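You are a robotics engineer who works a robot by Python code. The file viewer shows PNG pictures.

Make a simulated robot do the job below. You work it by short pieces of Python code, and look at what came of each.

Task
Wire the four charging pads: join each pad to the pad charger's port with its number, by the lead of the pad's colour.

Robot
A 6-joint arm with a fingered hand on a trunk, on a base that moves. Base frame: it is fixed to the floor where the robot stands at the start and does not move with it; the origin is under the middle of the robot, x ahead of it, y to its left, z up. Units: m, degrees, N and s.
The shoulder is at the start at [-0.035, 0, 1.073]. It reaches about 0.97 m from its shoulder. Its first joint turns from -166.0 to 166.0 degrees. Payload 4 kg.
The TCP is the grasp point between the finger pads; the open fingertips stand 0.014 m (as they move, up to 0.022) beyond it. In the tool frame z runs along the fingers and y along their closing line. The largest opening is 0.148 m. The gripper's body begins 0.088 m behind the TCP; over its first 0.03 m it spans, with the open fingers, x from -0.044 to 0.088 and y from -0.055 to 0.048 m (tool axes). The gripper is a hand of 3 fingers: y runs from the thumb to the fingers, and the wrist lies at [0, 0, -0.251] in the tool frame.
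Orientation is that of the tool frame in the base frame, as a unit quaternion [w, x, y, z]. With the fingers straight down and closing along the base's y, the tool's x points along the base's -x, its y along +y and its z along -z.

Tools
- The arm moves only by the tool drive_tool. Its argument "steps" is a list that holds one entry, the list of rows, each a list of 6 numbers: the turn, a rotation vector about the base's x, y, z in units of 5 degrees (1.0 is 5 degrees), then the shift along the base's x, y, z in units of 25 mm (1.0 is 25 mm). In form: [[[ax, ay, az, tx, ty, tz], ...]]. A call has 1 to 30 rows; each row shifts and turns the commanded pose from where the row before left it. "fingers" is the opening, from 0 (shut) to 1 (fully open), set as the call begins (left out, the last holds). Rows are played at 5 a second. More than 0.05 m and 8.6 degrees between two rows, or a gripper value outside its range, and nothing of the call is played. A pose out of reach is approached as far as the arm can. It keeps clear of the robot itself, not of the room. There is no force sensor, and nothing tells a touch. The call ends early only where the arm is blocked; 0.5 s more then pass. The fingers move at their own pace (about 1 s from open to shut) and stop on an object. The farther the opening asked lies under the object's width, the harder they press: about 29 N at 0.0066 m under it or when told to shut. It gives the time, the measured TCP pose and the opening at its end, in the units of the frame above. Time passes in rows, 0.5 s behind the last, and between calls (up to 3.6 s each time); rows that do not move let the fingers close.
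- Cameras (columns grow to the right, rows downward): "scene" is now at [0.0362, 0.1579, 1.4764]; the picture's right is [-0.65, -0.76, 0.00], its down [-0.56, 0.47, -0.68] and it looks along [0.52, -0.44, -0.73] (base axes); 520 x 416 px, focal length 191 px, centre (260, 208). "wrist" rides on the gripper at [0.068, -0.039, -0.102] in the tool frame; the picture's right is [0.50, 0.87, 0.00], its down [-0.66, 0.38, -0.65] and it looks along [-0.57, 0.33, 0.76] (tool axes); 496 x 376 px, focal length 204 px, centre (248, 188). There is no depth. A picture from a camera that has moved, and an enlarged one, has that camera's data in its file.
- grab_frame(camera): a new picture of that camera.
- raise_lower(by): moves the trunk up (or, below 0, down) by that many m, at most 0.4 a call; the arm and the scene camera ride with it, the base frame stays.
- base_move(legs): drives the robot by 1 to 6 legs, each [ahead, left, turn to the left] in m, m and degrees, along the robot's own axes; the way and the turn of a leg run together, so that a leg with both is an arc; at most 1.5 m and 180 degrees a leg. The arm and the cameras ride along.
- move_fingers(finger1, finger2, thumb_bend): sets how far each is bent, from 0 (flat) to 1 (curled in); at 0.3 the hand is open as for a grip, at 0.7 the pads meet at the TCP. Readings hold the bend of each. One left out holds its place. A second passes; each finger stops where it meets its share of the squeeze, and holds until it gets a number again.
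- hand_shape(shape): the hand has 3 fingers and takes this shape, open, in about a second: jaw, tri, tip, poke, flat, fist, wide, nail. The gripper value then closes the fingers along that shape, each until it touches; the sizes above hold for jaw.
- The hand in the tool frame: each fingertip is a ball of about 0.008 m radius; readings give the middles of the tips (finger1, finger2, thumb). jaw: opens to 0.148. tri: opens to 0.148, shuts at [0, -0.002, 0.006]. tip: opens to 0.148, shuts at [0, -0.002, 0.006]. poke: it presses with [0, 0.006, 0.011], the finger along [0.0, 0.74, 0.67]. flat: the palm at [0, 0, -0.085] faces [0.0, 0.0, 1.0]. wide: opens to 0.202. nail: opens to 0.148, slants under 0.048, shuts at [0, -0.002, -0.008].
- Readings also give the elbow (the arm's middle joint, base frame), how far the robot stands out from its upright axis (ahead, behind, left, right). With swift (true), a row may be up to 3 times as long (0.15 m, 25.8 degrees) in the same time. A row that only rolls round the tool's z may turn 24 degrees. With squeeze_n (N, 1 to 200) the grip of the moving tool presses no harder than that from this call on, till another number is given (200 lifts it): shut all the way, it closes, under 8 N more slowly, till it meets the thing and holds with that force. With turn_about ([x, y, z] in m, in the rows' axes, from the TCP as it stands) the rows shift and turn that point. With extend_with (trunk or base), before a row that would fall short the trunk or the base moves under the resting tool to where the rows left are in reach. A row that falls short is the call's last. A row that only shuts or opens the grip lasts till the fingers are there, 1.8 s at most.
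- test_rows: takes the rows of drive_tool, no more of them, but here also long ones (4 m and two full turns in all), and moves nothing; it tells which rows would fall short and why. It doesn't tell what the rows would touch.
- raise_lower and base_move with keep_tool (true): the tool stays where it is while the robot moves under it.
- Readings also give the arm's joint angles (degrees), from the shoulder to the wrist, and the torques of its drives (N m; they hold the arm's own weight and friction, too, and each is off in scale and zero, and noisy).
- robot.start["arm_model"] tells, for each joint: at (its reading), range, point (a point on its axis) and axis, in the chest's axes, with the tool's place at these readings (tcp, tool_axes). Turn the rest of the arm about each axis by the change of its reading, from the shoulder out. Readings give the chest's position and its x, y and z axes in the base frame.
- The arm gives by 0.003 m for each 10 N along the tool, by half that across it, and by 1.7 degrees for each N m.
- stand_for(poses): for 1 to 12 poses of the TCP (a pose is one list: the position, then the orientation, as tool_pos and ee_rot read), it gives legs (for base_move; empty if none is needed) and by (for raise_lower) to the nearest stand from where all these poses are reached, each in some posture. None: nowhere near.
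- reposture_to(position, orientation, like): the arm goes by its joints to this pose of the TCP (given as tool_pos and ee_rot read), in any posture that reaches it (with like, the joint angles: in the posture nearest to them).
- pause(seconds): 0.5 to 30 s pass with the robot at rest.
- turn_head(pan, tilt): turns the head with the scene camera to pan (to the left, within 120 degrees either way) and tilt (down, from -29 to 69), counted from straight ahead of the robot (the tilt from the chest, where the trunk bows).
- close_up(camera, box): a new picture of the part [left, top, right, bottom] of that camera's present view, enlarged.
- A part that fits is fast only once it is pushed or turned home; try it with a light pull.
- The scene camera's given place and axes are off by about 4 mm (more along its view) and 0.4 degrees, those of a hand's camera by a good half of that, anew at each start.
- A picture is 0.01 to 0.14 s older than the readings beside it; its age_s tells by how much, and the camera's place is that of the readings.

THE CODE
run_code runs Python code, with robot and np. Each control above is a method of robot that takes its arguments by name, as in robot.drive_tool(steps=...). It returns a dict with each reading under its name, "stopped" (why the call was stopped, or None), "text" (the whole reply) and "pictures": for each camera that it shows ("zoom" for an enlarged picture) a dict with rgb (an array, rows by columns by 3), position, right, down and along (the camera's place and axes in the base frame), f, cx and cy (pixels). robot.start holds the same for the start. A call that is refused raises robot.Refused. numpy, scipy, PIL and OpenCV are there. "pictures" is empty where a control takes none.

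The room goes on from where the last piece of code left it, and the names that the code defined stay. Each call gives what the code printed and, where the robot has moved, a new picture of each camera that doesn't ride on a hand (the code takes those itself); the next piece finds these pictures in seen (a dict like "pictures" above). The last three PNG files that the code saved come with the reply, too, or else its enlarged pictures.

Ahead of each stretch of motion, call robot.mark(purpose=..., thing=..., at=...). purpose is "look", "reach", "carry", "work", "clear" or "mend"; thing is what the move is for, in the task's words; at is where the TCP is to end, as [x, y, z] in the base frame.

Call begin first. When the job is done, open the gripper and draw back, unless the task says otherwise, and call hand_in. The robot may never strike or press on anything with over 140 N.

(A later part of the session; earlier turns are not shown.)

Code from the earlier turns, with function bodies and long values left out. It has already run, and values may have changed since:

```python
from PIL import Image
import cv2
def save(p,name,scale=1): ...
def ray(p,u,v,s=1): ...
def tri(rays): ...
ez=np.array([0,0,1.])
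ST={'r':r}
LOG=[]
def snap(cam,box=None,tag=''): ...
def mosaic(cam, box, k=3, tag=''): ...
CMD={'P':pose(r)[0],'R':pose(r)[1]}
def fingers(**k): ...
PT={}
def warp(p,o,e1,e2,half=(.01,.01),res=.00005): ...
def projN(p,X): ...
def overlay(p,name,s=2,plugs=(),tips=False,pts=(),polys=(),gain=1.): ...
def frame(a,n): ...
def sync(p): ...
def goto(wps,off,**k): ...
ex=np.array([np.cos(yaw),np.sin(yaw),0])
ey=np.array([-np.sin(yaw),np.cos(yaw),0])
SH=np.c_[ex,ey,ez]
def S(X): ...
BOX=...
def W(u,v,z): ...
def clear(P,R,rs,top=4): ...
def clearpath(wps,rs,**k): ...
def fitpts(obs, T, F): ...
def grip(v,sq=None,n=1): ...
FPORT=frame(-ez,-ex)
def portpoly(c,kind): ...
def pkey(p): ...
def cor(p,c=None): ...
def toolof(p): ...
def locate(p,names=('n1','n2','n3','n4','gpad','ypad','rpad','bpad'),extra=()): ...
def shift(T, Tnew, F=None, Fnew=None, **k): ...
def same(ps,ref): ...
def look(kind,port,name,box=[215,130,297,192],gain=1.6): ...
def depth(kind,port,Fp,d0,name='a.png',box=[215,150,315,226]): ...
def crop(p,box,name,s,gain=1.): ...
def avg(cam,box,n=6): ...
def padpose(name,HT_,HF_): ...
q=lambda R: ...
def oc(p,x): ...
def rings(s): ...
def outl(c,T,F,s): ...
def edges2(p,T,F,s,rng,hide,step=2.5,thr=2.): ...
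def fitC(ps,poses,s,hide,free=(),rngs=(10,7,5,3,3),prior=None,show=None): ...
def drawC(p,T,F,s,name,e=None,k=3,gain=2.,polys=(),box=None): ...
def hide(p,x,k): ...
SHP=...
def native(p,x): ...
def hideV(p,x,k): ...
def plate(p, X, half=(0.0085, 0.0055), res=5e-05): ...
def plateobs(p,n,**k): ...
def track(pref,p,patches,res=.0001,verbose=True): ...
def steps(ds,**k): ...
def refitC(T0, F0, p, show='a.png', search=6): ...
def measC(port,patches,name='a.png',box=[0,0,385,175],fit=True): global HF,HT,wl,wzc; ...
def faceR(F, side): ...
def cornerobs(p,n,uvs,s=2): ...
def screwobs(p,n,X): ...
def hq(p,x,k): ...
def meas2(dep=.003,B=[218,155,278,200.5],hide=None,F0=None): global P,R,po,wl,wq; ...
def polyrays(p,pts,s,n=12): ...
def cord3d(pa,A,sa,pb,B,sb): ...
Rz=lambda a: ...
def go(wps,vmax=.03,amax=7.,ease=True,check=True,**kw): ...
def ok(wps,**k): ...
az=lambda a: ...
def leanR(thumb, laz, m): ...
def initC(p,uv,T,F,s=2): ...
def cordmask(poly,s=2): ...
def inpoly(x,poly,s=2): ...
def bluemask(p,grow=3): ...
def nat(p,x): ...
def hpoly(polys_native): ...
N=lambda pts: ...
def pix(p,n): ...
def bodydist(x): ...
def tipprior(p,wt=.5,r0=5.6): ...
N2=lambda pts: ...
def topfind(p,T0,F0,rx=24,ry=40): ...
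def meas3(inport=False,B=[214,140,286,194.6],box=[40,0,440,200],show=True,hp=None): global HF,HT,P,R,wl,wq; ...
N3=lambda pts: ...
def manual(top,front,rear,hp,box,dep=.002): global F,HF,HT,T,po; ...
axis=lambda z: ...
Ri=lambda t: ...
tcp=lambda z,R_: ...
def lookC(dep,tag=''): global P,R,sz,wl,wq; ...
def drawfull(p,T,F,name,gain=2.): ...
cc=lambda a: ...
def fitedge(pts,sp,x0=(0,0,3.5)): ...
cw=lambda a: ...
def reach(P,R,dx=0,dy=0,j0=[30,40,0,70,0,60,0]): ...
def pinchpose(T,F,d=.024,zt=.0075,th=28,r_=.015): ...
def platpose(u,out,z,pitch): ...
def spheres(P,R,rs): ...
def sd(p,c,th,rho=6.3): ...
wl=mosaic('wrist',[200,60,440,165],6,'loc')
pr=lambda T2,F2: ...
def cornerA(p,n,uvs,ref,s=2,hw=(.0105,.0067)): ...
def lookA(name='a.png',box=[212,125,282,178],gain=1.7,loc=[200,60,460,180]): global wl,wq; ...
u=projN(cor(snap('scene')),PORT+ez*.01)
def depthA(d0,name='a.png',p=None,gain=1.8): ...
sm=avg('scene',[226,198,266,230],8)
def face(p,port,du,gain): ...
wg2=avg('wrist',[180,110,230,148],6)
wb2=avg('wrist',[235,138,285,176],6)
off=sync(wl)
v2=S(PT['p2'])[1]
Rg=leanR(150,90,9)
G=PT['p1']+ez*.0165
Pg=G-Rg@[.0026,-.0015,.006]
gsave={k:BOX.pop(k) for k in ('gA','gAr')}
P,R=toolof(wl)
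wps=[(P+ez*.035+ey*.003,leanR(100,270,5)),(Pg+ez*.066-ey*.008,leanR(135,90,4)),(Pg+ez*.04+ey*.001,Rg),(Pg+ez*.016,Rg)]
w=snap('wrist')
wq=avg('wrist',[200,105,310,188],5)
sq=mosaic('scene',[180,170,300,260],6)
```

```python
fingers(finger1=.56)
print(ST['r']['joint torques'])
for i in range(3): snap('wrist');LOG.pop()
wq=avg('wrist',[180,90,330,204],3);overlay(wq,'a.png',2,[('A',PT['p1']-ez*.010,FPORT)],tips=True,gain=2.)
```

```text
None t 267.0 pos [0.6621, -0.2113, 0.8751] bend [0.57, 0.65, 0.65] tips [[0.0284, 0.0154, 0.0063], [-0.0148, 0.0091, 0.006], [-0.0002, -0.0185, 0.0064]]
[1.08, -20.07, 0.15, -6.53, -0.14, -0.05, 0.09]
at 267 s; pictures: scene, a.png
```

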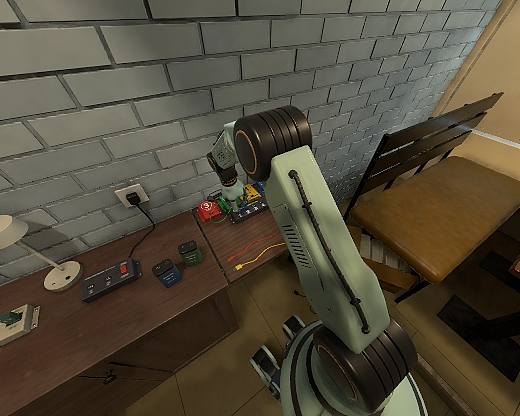

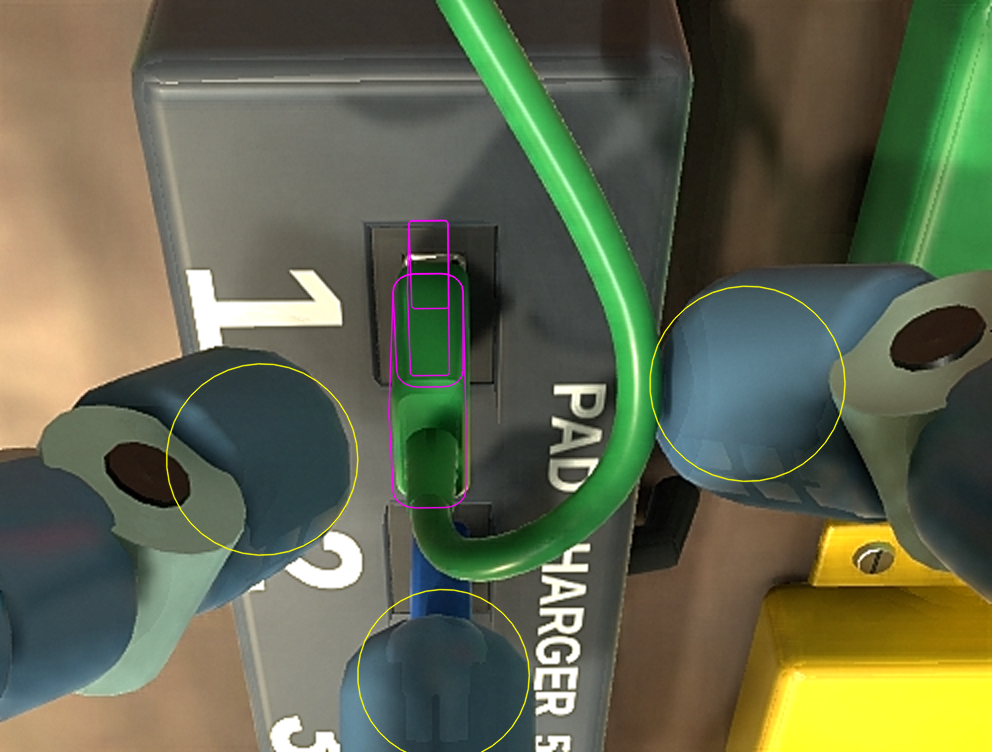

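```python
fingers(finger1=.45)
for i in range(3): snap('wrist');LOG.pop()
wq=avg('wrist',[170,70,360,214],3);overlay(wq,'a.png',2,[('A',PT['p1']-ez*.010,FPORT)],tips=True,gain=2.)
```

```text
None t 268.3 pos [0.6622, -0.2113, 0.8752] bend [0.48, 0.65, 0.65] tips [[0.043, 0.0249, 0.0061], [-0.0148, 0.0091, 0.006], [-0.0002, -0.0185, 0.0064]]
at 268 s; pictures: scene, a.png
```

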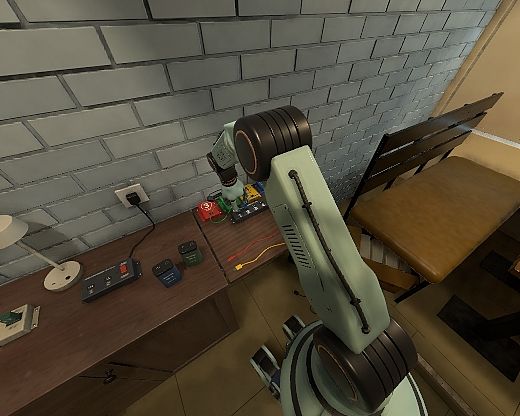

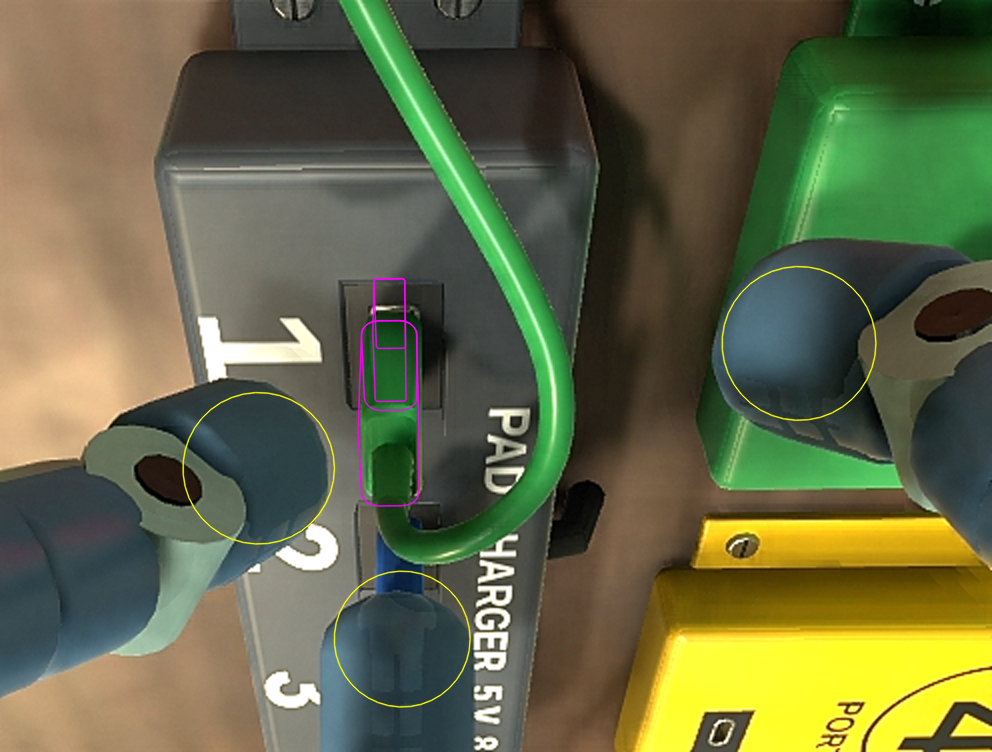

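```python
wl=mosaic('wrist',[170,40,400,215],5,'loc');locate(wl,names=('n1',),extra=[screwobs(wl,k,PT[k]) for k in ('gs1','gs2')])
P,R=toolof(wl);print(S(Pg-P)*1000)
d=Pg-P;steps([d*.3,d*.4,d*.3])
grip(.1,8,3)
for i in range(3): snap('wrist');LOG.pop()
wq=avg('wrist',[190,110,320,209],3);overlay(wq,'a.png',2,[('A',PT['p1']-ez*.010,FPORT)],tips=True,gain=2.)
```

```text
gs1 3.69; gs2 9.83; located by ['gs1', 'gs2'] shift mm [-2.06 -0.77  2.69] [0.   0.17 0.58] res [-0.03  0.32  0.02 -0.25]
[  0.417   -0.2465 -19.0305]
None t 269.3 [0.6632, -0.2113, 0.8561] tq [1.21, -18.71, 0.32, -4.94, 0.06, -0.2, -0.06] tips [[0.0469, 0.0268, 0.0058], [-0.0148, 0.0091, 0.006], [-0.0002, -0.0185, 0.0064]]
None t 271.3 pos [0.6624, -0.211, 0.8549] width 0.0145 bend [0.66, 0.66, 0.66] tips [[0.012, 0.0065, 0.0055], [-0.0132, 0.008, 0.0061], [0.0003, -0.0148, 0.0062]] tq [2.29, -20.81, 0.06, -6.11, -0.31, -0.08, 0.0]
at 271 s; pictures: scene, a.png
```

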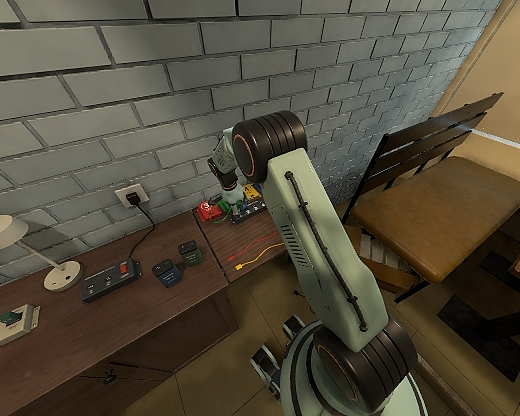

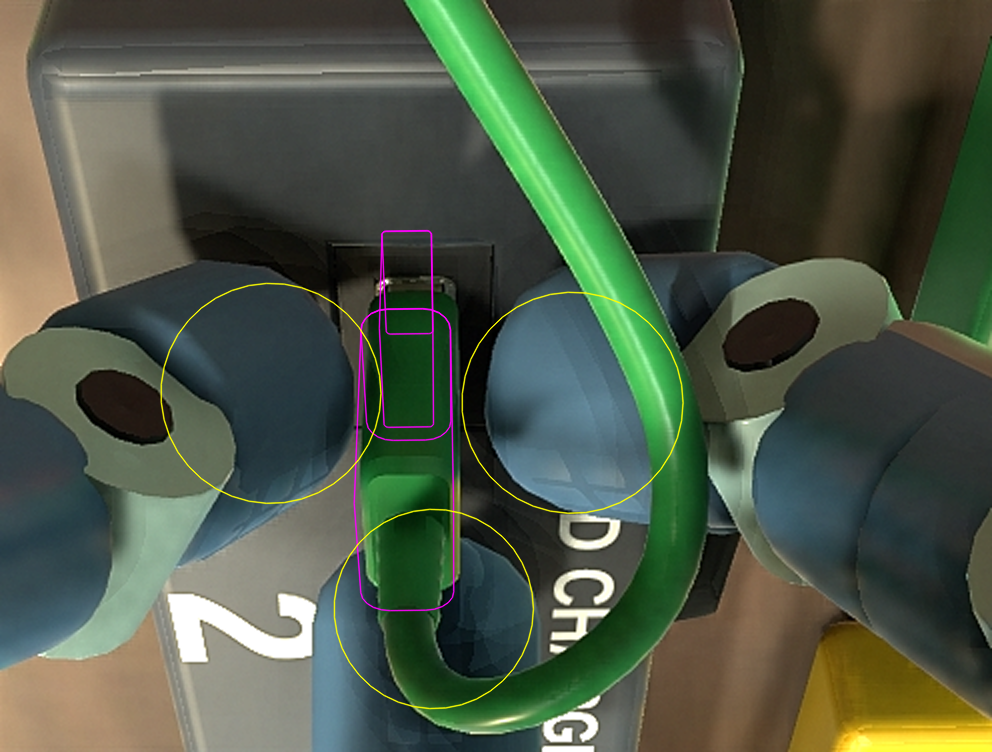

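```python
steps([-ex*.0008+ez*.002,np.zeros(3),np.zeros(3),np.zeros(3)],fingers=0,squeeze_n=14)
steps([-ez*.0025,-ez*.0025,-ez*.002,-ez*.002])
for i in range(3): snap('wrist');LOG.pop()
wq=avg('wrist',[205,125,295,193],3);overlay(wq,'a.png',2,gain=2.)
```

```text
None t 273.1 [0.6619, -0.2121, 0.8561] tq [0.34, -21.9, -0.11, -7.45, 0.11, -0.32, -0.02] tips [[0.0087, 0.0063, 0.0067], [-0.008, 0.0054, 0.0051], [0.0004, -0.0095, 0.0059]]
None t 274.2 [0.6617, -0.2108, 0.8545] tq [-0.97, -14.48, 0.08, -4.12, 0.62, -0.9, 0.01] tips [[0.0088, 0.0071, 0.0051], [-0.0066, 0.005, 0.0044], [-0.0005, -0.0088, 0.0062]]
at 274 s; pictures: scene, a.png
```

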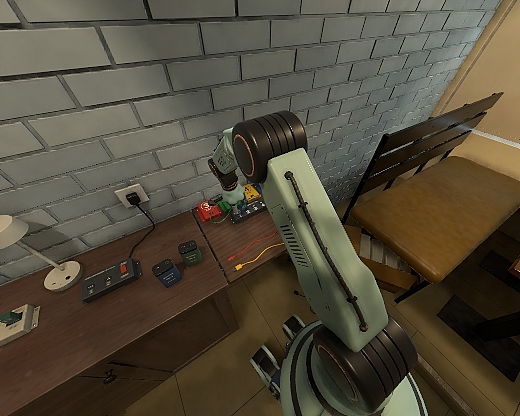

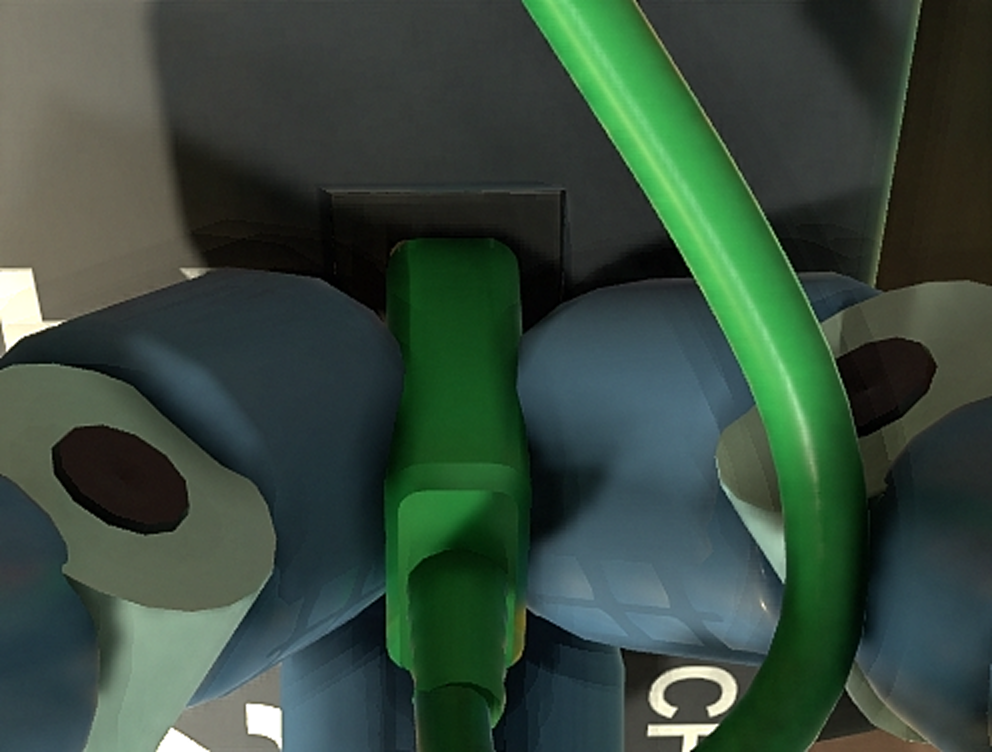

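```python
wq0=wq
steps([-ez*.002,-ez*.002])
for i in range(3): snap('wrist');LOG.pop()
wq=avg('wrist',[205,125,295,193],3);overlay(wq,'a.png',2,gain=2.)
```

```text
None t 274.9 [0.6627, -0.2113, 0.8519] tq [-1.0, -12.87, 0.16, -3.08, 0.91, -1.02, -0.02] tips [[0.0067, 0.0075, 0.005], [-0.0066, 0.005, 0.0044], [-0.0005, -0.0088, 0.0062]]
at 275 s; pictures: scene, a.png
```

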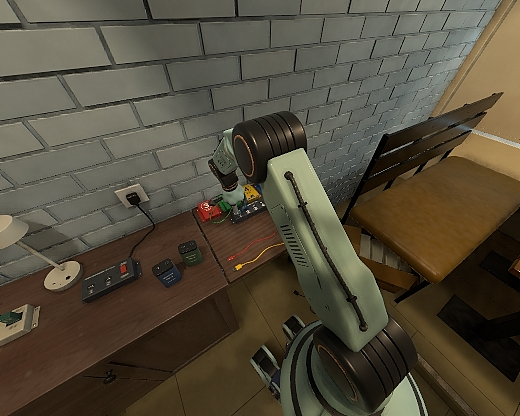

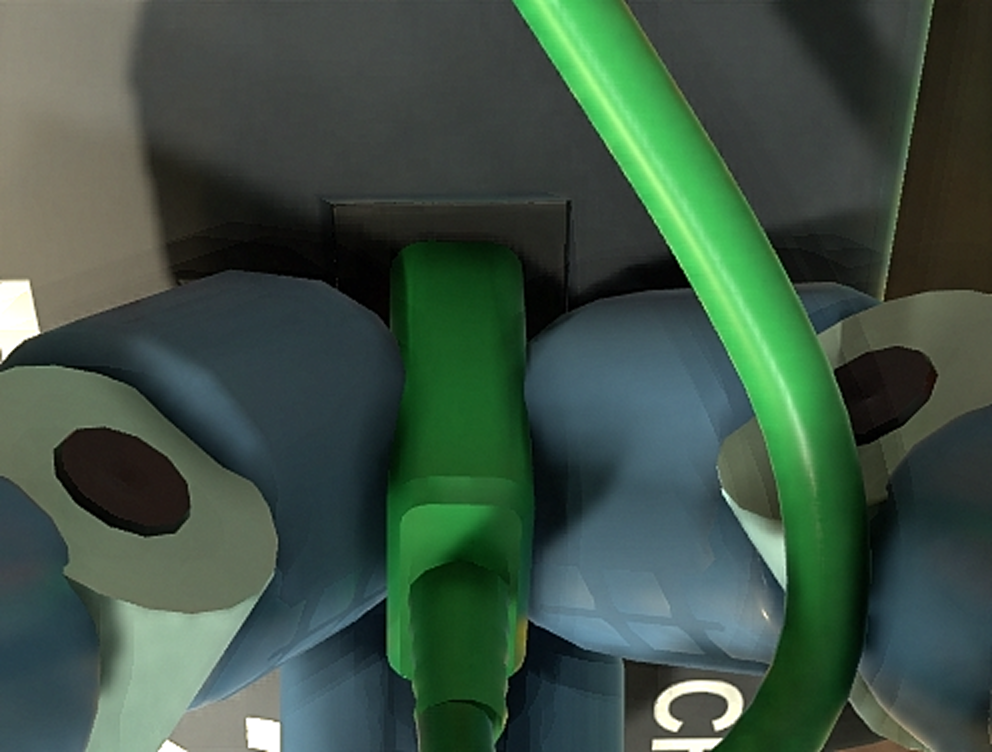

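```python
robot.mark(purpose="clear",thing="green lead, large plug",at=[float(x) for x in CMD['P']+ez*.07])
steps([ez*.004,ez*.004],squeeze_n=8,fingers=0)
fingers(finger1=.46,finger2=.655,thumb_bend=.64)
steps([ez*.006,ez*.014,ez*.02,ez*.02,ez*.015])
for i in range(3): snap('wrist');LOG.pop()
w=snap('wrist');overlay(w,'a.png',2,gain=1.3)
sm=avg('scene',[226,198,266,230],8);locate(sm,names=('n1','n2','n3','n4'))
Image.fromarray(np.hstack([face(sm,PT['p1'],-.00375,2.2),face(sm,PT['p2'],-.00375,2.2)])).save('b.png')
```

```text
None t 275.7 [0.6617, -0.2124, 0.8536] tq [-0.83, -21.05, 0.45, -6.91, 0.41, -0.58, 0.01] tips [[0.0082, 0.0069, 0.0061], [-0.0072, 0.004, 0.0052], [-0.0005, -0.01, 0.0062]]
None t 277.0 pos [0.6629, -0.2114, 0.8527] bend [0.64, 0.67, 0.64] tips [[0.0173, 0.0106, 0.0056], [-0.012, 0.0069, 0.005], [0.0004, -0.0193, 0.0057]]
None t 278.5 [0.6631, -0.2108, 0.9285] tq [1.13, -20.25, 0.0, -6.52, -0.15, -0.15, 0.02] tips [[0.0353, 0.0201, 0.0069], [-0.0164, 0.0091, 0.0057], [0.0004, -0.0193, 0.0057]]
located by ['n1', 'n2', 'n3'] shift mm [ 0.27  0.04 -0.06] [ 0.03 -0.02 -0.02] res [-0.01 -0.02  0.   -0.03  0.    0.05]
at 278 s; pictures: scene, a.png, b.png
```

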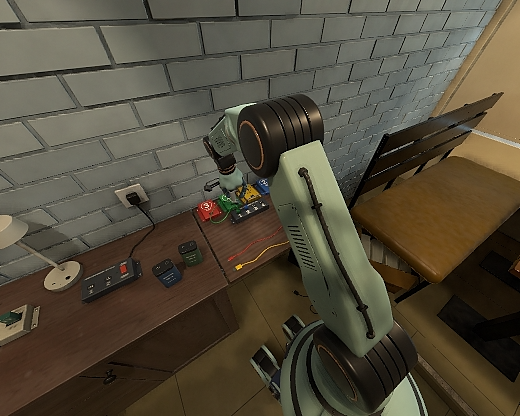

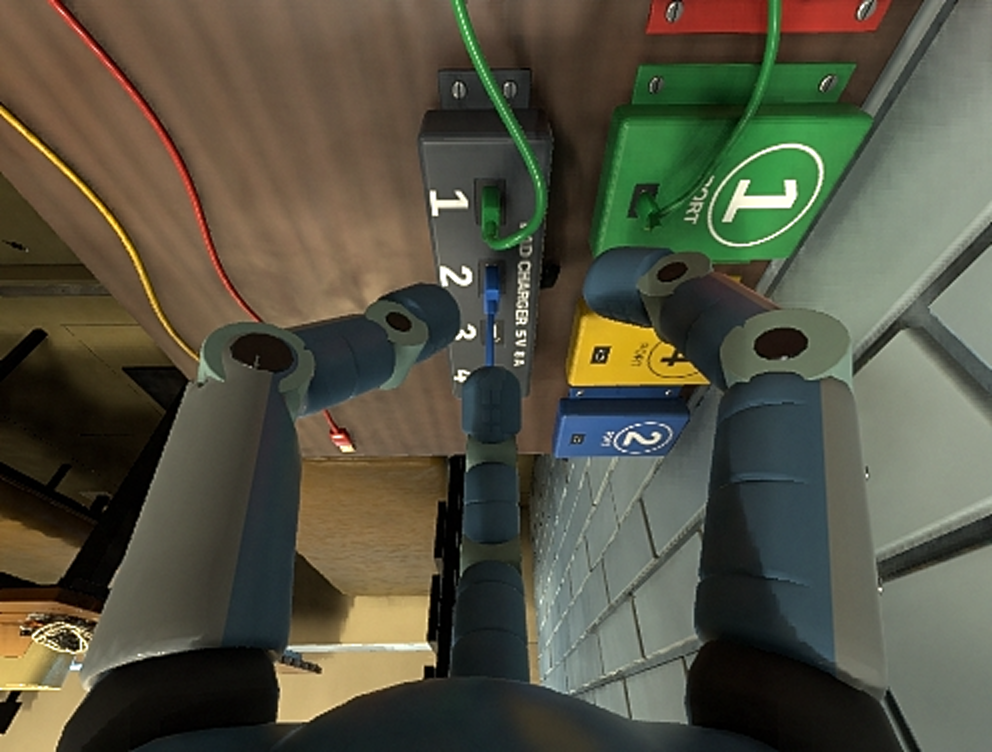

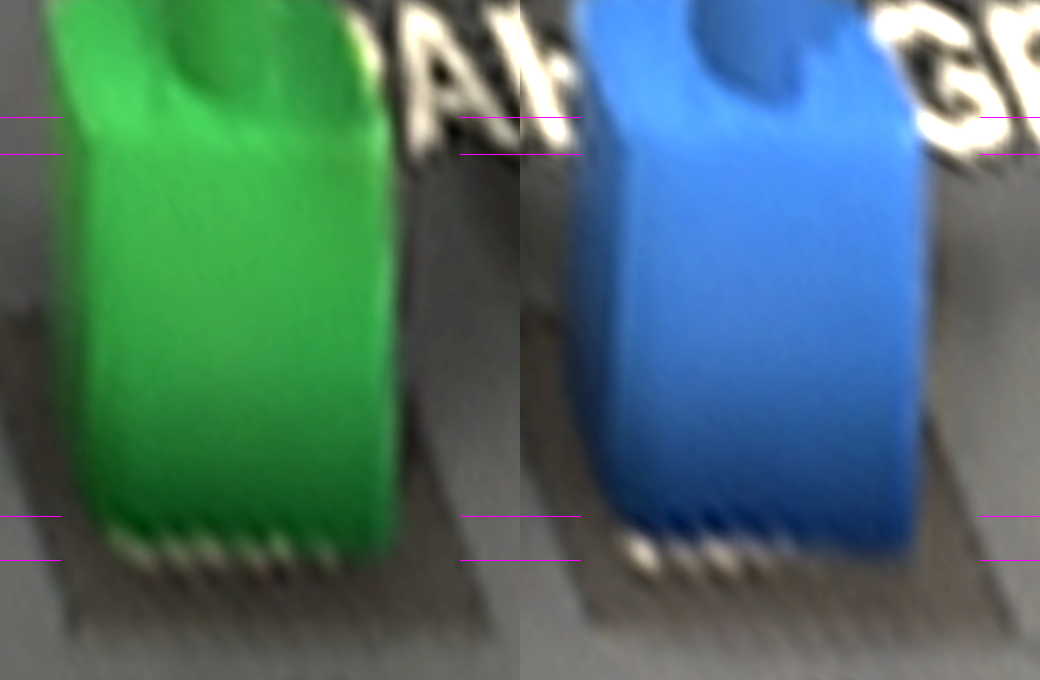

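```python
R1=leanR(150,270,6);P1=W(.684,-.445,.865)
wps=[(W(.684,-.27,.935),leanR(150,90,2)),(W(.684,-.40,.90),R1),(P1,R1)]
print(reach(P1,R1,j0=[45,45,0,65,10,60,10]),reach(P1-ez*.1,R1,j0=[45,45,0,65,10,60,10]))
robot.mark(purpose="reach",thing="blue lead, small plug",at=[float(x) for x in W(.684,-.435,.775)])
go(wps,vmax=.035,fingers=.15)
for i in range(3): snap('wrist');LOG.pop()
w=snap('wrist');overlay(w,'a.png',2,gain=1.3)
sq=mosaic('scene',[220,150,340,240],6);save(sq,'b.png',1.4)
```

```text
([43.0, 62.0, 0.0, 36.0, 12.0, 78.0, -8.0], np.float64(0.0)) ([42.0, 71.0, 0.0, 35.0, 12.0, 71.0, -9.0], np.float64(0.0))
rows 10 t 280.9 pos [ 0.6195 -0.5323  0.8655] err mm [ 0.9 -0.1  0.5] deg [-0.21 -0.22  0.06] j [43.3, 61.6, 0.0, 36.9, 11.8, 77.9, -8.4] tq [3.02, -25.58, 0.17, -6.98, 0.04, -0.04, 0.04] bend [0.64, 0.64, 0.65] tips [[0.0171, 0.01, 0.0056], [-0.0163, 0.0092, 0.0063], [0.0004, -0.0193, 0.0057]]
at 281 s; pictures: scene, a.png, b.png
```

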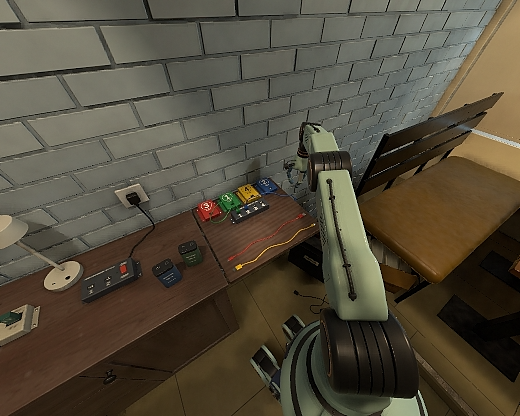

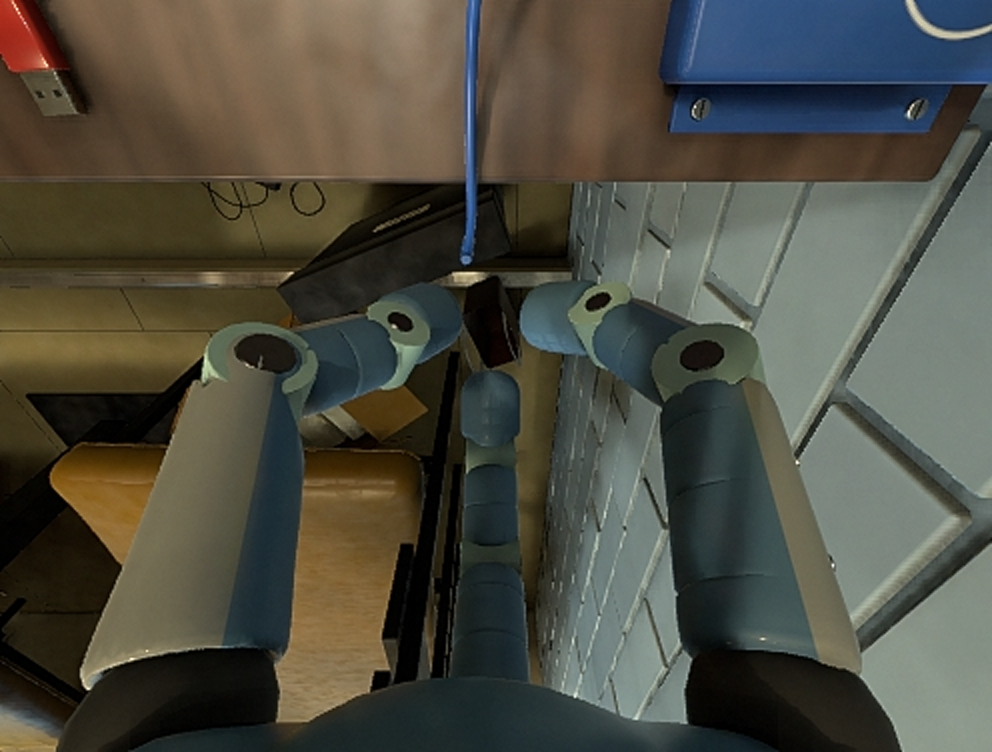

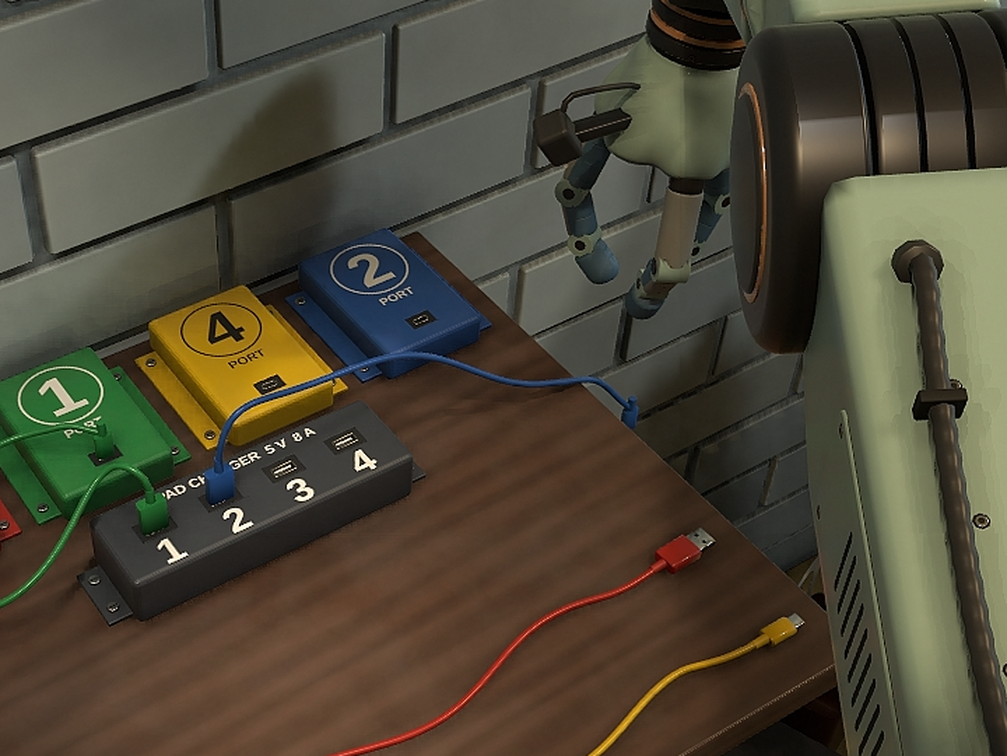

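```python
print(SHP)
wq=avg('wrist',[217,113,251,139],8);crop(wq,[0,0,496,376],'a.png',2,1.8)
sq=avg('scene',[283,190,305,207.6],8);crop(sq,[0,0,520,416],'b.png',2,2.2)
```

```text
{'mw': np.float64(8.103934264181921), 'mt': np.float64(2.3549139615993187), 'L0': np.float64(7.683852376715836), 'bw': 10.89, 'bt': np.float64(6.048622564659163), 'brc': np.float64(2.9320068379864503), 'L1': np.float64(22.80542883674521), 'w2': np.float64(8.971389590040262), 't2': np.float64(4.578457299093251), 'rc2': np.float64(2.12963094776369), 'L2': np.float64(23.863730821122623), 'r1': np.float64(2.8396820333306065), 'r2': np.float64(2.3582599372999766), 'L3': np.float64(32.70143850272118), 'ph': np.float64(1.8748970233421924)}
at 281 s; pictures: a.png, b.png
```

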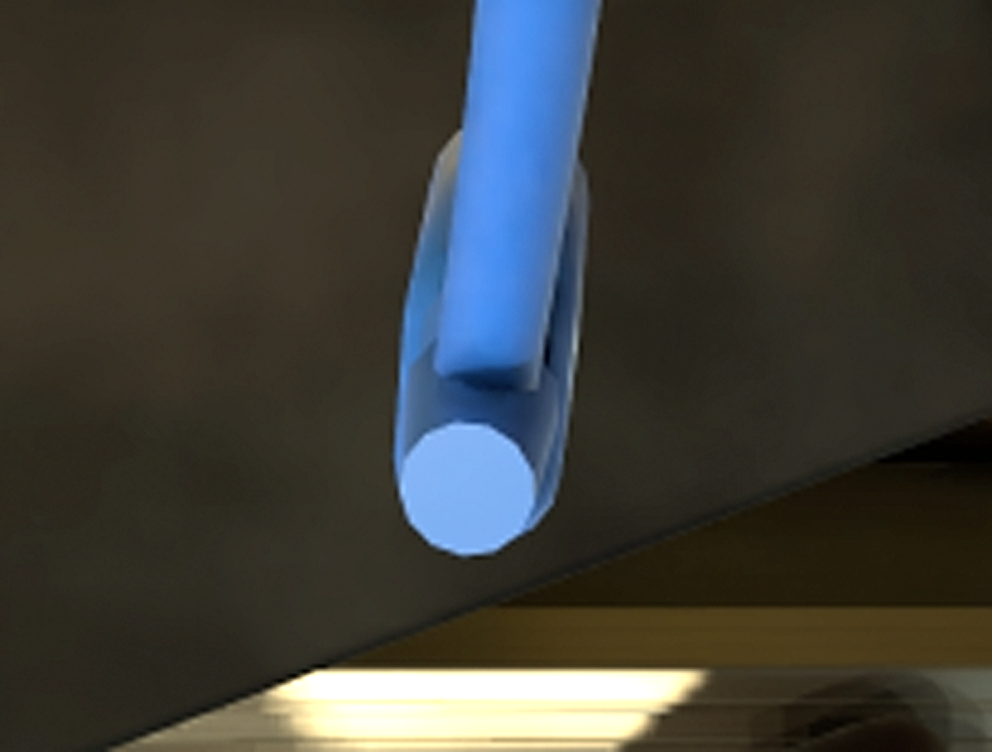

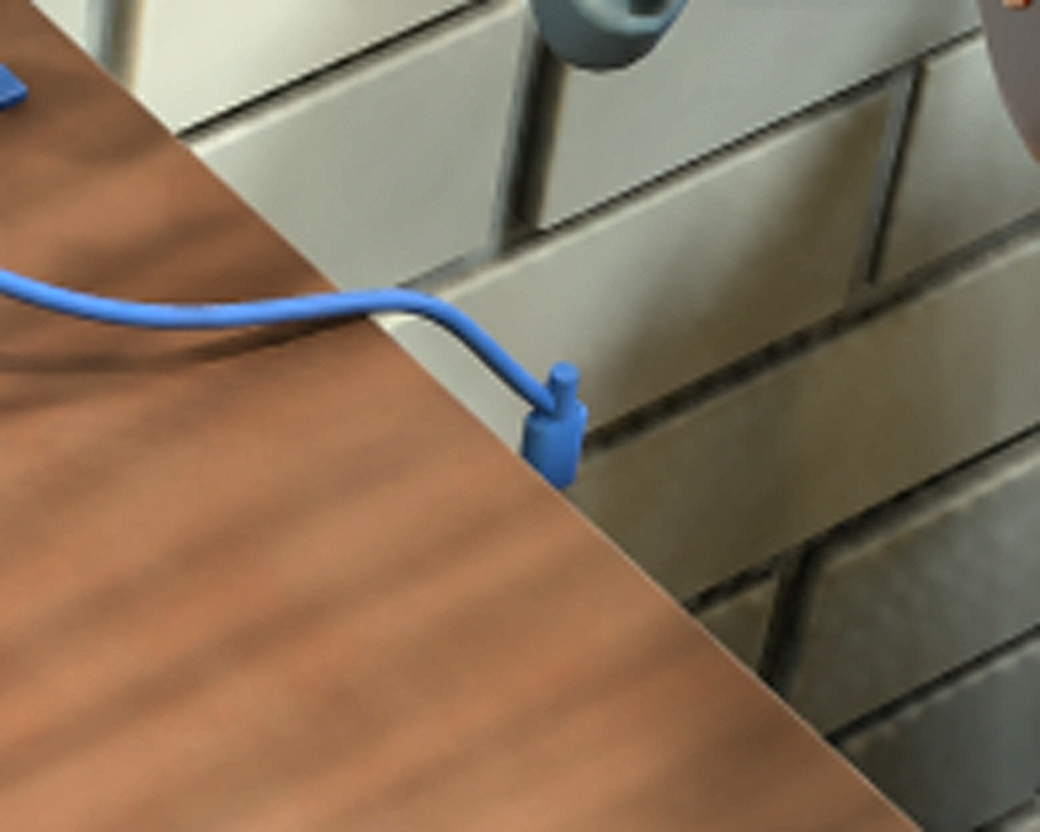

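```python
wl=mosaic('wrist',[200,0,496,180],5,'loc');same([wq],wl)
locate(wl,names=(),extra=[screwobs(wl,k,PT[k]) for k in ('bs1','bs2') if 5<projN(cor(wl),PT[k])[1]<800])
sl=mosaic('scene',[195,170,305,235],6,'loc');same([sq],sl);locate(sl)
X,e=tri([ray(cor(wq),467,488,2),ray(cor(sq),564,371,2)]);print(S(X),e)
FC=frame(-ez,-ex);TC=X-ez*.0327
drawC(wq,TC,FC,SHP,'a.png')
print([ (k,S(PT[k])) for k in ('bs1','bs2')])
e2=np.array([-.866,.5,0])
for m in (0,4,8):
    Rg=leanR(150,270,m);Pg=TC+ez*.019-Rg@(ez*.006-e2*.0015);print(m,S(Pg),clear(Pg,Rg,[.018]*3,3),reach(Pg,Rg,j0=[45,65,0,35,10,70,-10]))
```

```text
no marks
located by ['n1', 'n2', 'n3', 'ypad', 'bpad'] shift mm [ 0.63 -0.    0.12] [ 0.05 -0.01 -0.05] res [-0.03 -0.01 -0.04 -0.01  0.05  0.    0.04  0.01 -0.02  0.02]
[ 0.671  -0.4459  0.7724] [0.0006278874842430414, 0.0006278874842429899]
[('bs1', array([ 0.7542, -0.2976,  0.8054])), ('bs2', array([ 0.8293, -0.299 ,  0.8054]))]
0 [ 0.671  -0.4474  0.7647] [(np.float64(7.8), 'mj0', 'shelf'), (np.float64(7.8), 'mj2', 'shelf'), (np.float64(12.0), 'l0', 'shelf')] ([41.0, 64.0, 0.0, 50.0, 7.0, 59.0, -7.0], np.float64(0.0))
4 [ 0.671  -0.4478  0.7645] [(np.float64(11.6), 'mj0', 'shelf'), (np.float64(11.6), 'mj2', 'shelf'), (np.float64(14.5), 'l0', 'shelf')] ([43.0, 66.0, 0.0, 44.0, 11.0, 65.0, -10.0], np.float64(0.0))
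8 [ 0.671  -0.4482  0.7644] [(np.float64(15.4), 'mj0', 'shelf'), (np.float64(15.4), 'mj2', 'shelf'), (np.float64(17.1), 'l0', 'shelf')] ([44.0, 70.0, 0.0, 38.0, 14.0, 71.0, -11.0], np.float64(0.0))
at 281 s; pictures: a.png
```

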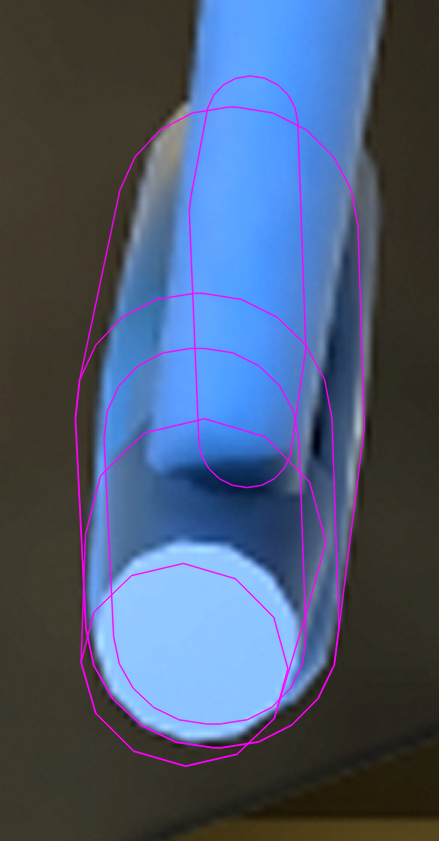

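```python
off=sync(wq)
Rg=leanR(148,270,2);Pg=TC+ez*.0185-Rg@(ez*.006-e2*.001)
wps=[(Pg+ez*.05-ey*.002,Rg),(Pg+ez*.015,Rg),(Pg,Rg)]
print(off[0],clearpath(wps,[.019]*3,vmax=.02))
goto(wps,off,vmax=.02,fingers=.14)
for i in range(3): snap('wrist');LOG.pop()
wq=avg('wrist',[205,130,295,198],4);overlay(wq,'a.png',2,tips=True,gain=1.8)
drawC(wq,TC,FC,SHP,'b.png')
```

```text
[-0.0007 -0.0013  0.0004] [(np.float64(7.7), 'mj2', 'shelf', 6), (np.float64(11.3), 'l2', 'shelf', 5), (np.float64(13.9), 'dj2', 'shelf', 4)]
rows 6 t 282.6 pos [ 0.6037 -0.5327  0.763 ] err mm [-1.   1.1 -1.6] deg [-0.08 -0.3   0.08] j [42.2, 64.8, 0.0, 47.5, 9.4, 62.0, -6.5] tq [3.32, -25.17, 0.08, -6.76, 0.08, -0.13, -0.06] bend [0.65, 0.65, 0.65] tips [[0.0161, 0.0088, 0.0059], [-0.0163, 0.0092, 0.0063], [0.0004, -0.0193, 0.0057]]
at 283 s; pictures: scene, a.png, b.png
```

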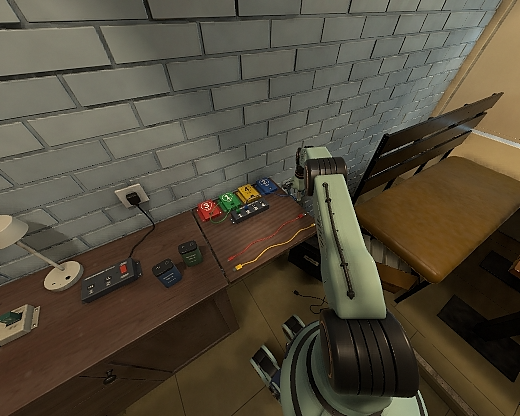

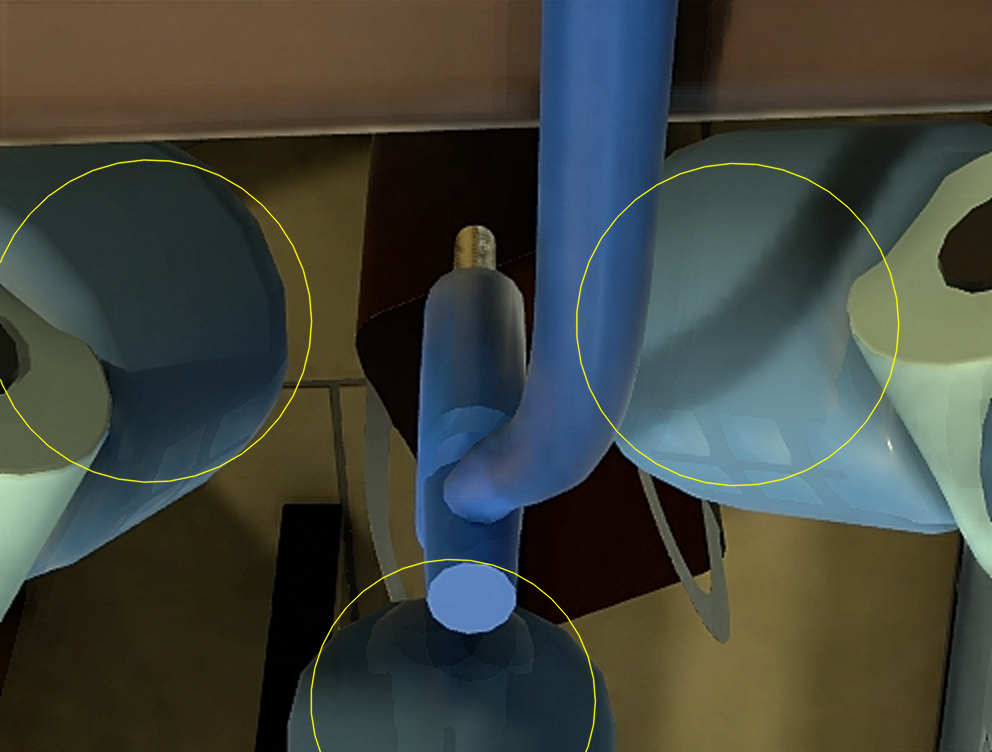

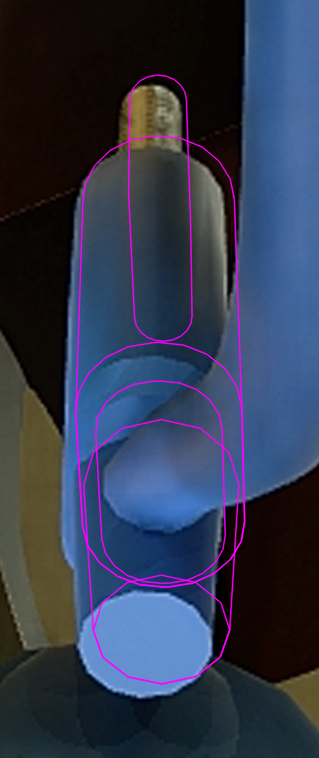

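```python
hidep=[[(535,0),(690,0),(640,440),(520,530),(470,470),(525,380)]]
T0=initC(wq,(471,598),TC,FC)
(po,),_=fitC([wq],[(T0,FC)],SHP,lambda p,x,k:inpoly(x,hidep[0]),rngs=(8,6,4,3),show=['a.png'],prior=lambda i,T,F:np.tile(np.r_[(T-T0)/.001,(F[:,2]+ez)/.02],4))
T,F=po;P,R=toolof(wq);print(S(T),SH.T@F,[(F.T@(P+R@t-T)*1000).round(1).tolist() for t in wq['tips']])
```

```text
med res 0.14 n 237 {}
[ 0.6704 -0.4461  0.7399] [[-0.1047 -0.9945 -0.0003]
 [-0.9945  0.1047  0.0057]
 [-0.0057  0.0009 -1.    ]] [[-8.5, -14.1, -17.8], [20.8, -0.2, -16.5], [-6.7, 18.1, -18.1]]
at 283 s; pictures: a.png
```

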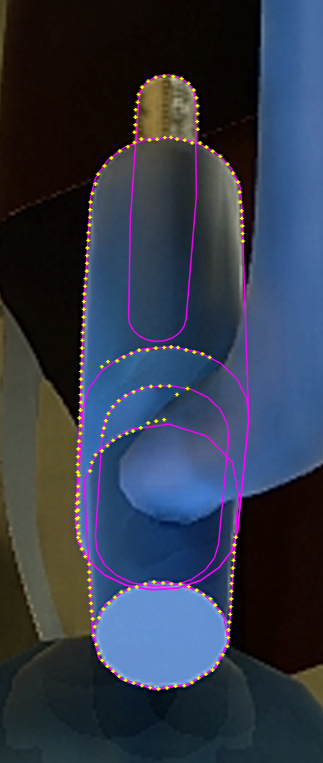

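```python
steps([ex*.0012+ey*.0006+ez*.0007,np.zeros(3),np.zeros(3),np.zeros(3),np.zeros(3)],fingers=0,squeeze_n=6)
for i in range(3): snap('wrist');LOG.pop()
wq=avg('wrist',[215,138,285,191],4);overlay(wq,'a.png',2,gain=2.)
```

```text
None t 283.8 [0.6064, -0.5334, 0.7647] tq [3.83, -25.22, 0.15, -7.05, 0.05, -0.08, -0.02] tips [[0.0076, 0.0076, 0.0047], [-0.0053, 0.0029, 0.004], [0.0, -0.0087, 0.0054]]
at 284 s; pictures: scene, a.png
```

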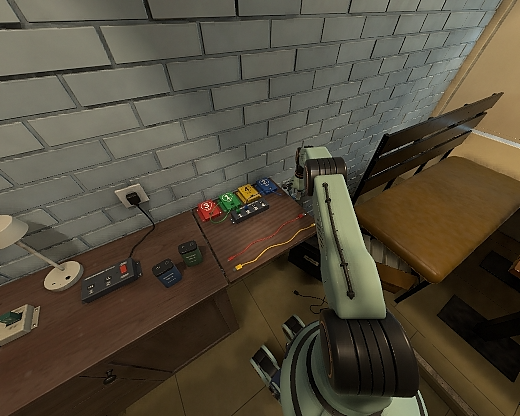

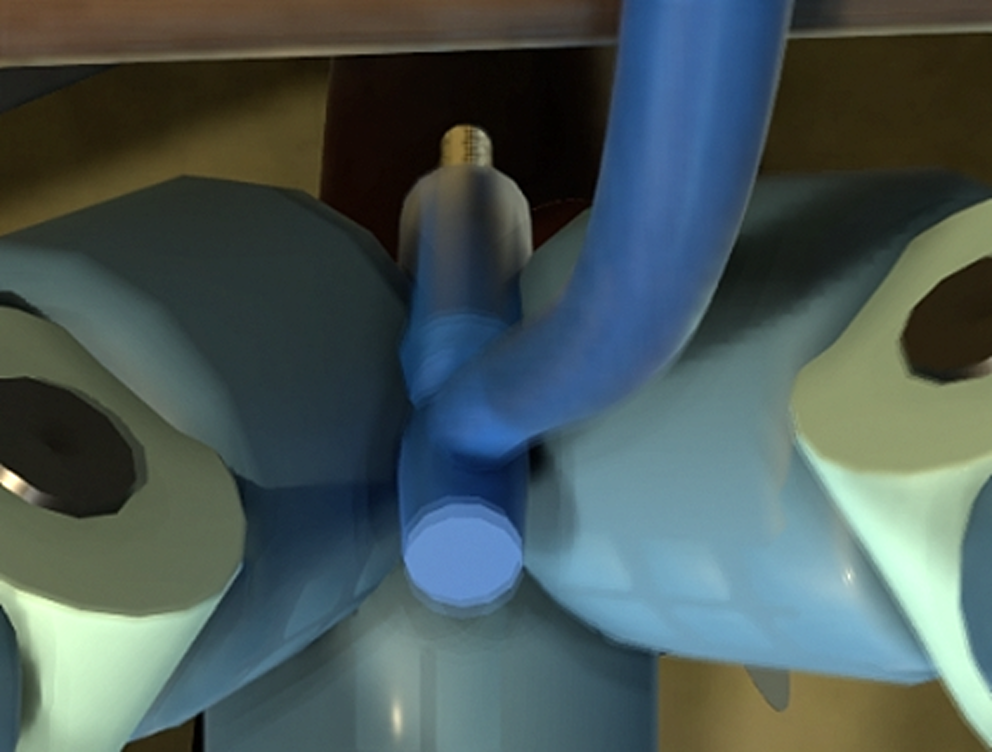

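```python
r=robot.pause(seconds=.5) if False else None
wq=avg('wrist',[215,138,285,191],5);overlay(wq,'b.png',2,gain=2.)
```

```text
at 284 s; pictures: b.png
```

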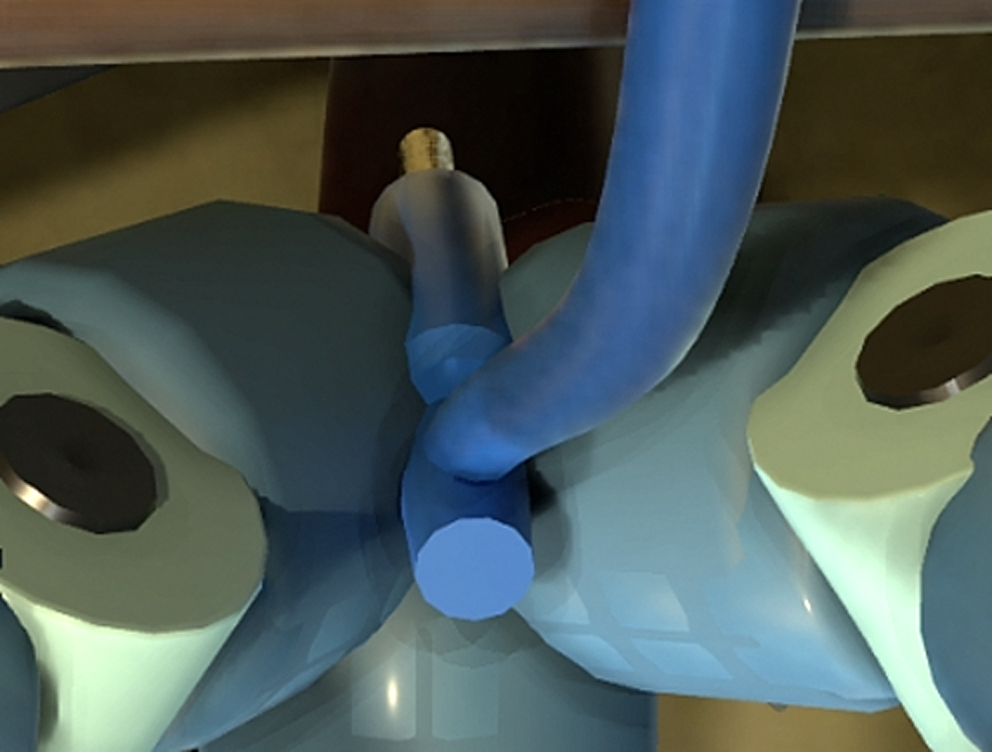

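```python
BX=[215,138,285,191]
Nn=lambda pts,box=BX:np.array(pts,float)*(box[2]-box[0])/992+box[:2]
g=robot.grab_frame(camera='wrist');print({k:g[k] for k in g if k not in('pictures','text')})
P,R=toolof(wq)
F0=frame(R[:,2],R@[.5,.866,0]*-1);T0=P+R@[.0015,-.001,.024]
print(SH.T@F0)
Tq,Fq=fitpts([(wq,pix(wq,Nn((475,568))),(0,0,-.0327)),(wq,pix(wq,Nn((432,170))),(-.00545,0,-.0077)),(wq,pix(wq,Nn((457,325))),(-.00545,0,-.0228)),(wq,pix(wq,Nn((426,128))),(-.00405,0,0))],T0,F0)
HPOLY=[Nn(h) for h in ([(0,200),(330,200),(420,250),(420,330),(440,400),(405,470),(420,600),(440,752),(0,752)],[(500,250),(600,210),(992,190),(992,752),(500,752),(535,600),(540,480),(420,470),(430,400),(505,335)],[(590,0),(820,0),(700,380),(500,490),(420,450),(560,290)])]
def fitin(T0,F0,hp,prior=None,show='a.png'):
    (po,),_=fitC([wq],[(T0,F0)],SHP,hpoly(hp),rngs=(8,6,4,3),show=[show],prior=prior);T,F=po;P,R=toolof(wq)
    print('HT',(R.T@(T-P)*1000).round(2),'HF',(R.T@F).round(3).tolist(),'tips',[(F.T@(P+R@t-T)*1000).round(1).tolist() for t in wq['tips']]);return T,F
T,F=fitin(Tq,Fq,HPOLY)
```

```text
{'stopped': None, 'taken': ''}
[[-0.0378 -0.9993  0.0017]
 [-0.9986  0.0379  0.0357]
 [-0.0358 -0.0004 -0.9994]]
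pts fit [ 0.6053 -0.5284  0.7412] a [-0.0765 -0.0492 -0.9959] n [-0.985   0.1585  0.0678] res mm [ 0.  -0.   0.1 -0.  -0.   0.  -0.1  0. ]
med res 0.24 n 158 {}
HT [ 3.96 -3.21 21.48] HF [[-0.866, -0.485, -0.121], [0.489, -0.872, -0.009], [-0.101, -0.066, 0.993]] tips [[3.8, -10.1, -17.2], [12.8, 0.3, -16.3], [2.4, 7.8, -15.4]]
at 284 s; pictures: a.png
```

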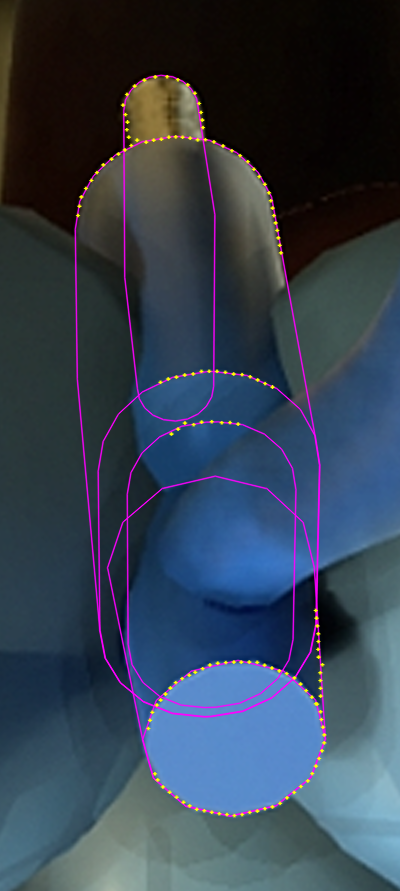

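```python
HT,HF=R.T@(T-P),R.T@F
grip(0,11,3)
for i in range(3): snap('wrist');LOG.pop()
wq=avg('wrist',BX,5);overlay(wq,'b.png',2,gain=2.)
```

```text
None t 285.1 pos [0.6064, -0.5334, 0.7647] width 0.0036 bend [0.71, 0.73, 0.71] tips [[0.0048, 0.0057, 0.0037], [-0.0016, 0.0024, 0.0025], [0.0005, -0.0046, 0.0035]] tq [3.69, -24.94, 0.02, -6.86, 0.05, -0.06, 0.01]
at 285 s; pictures: scene, b.png
```

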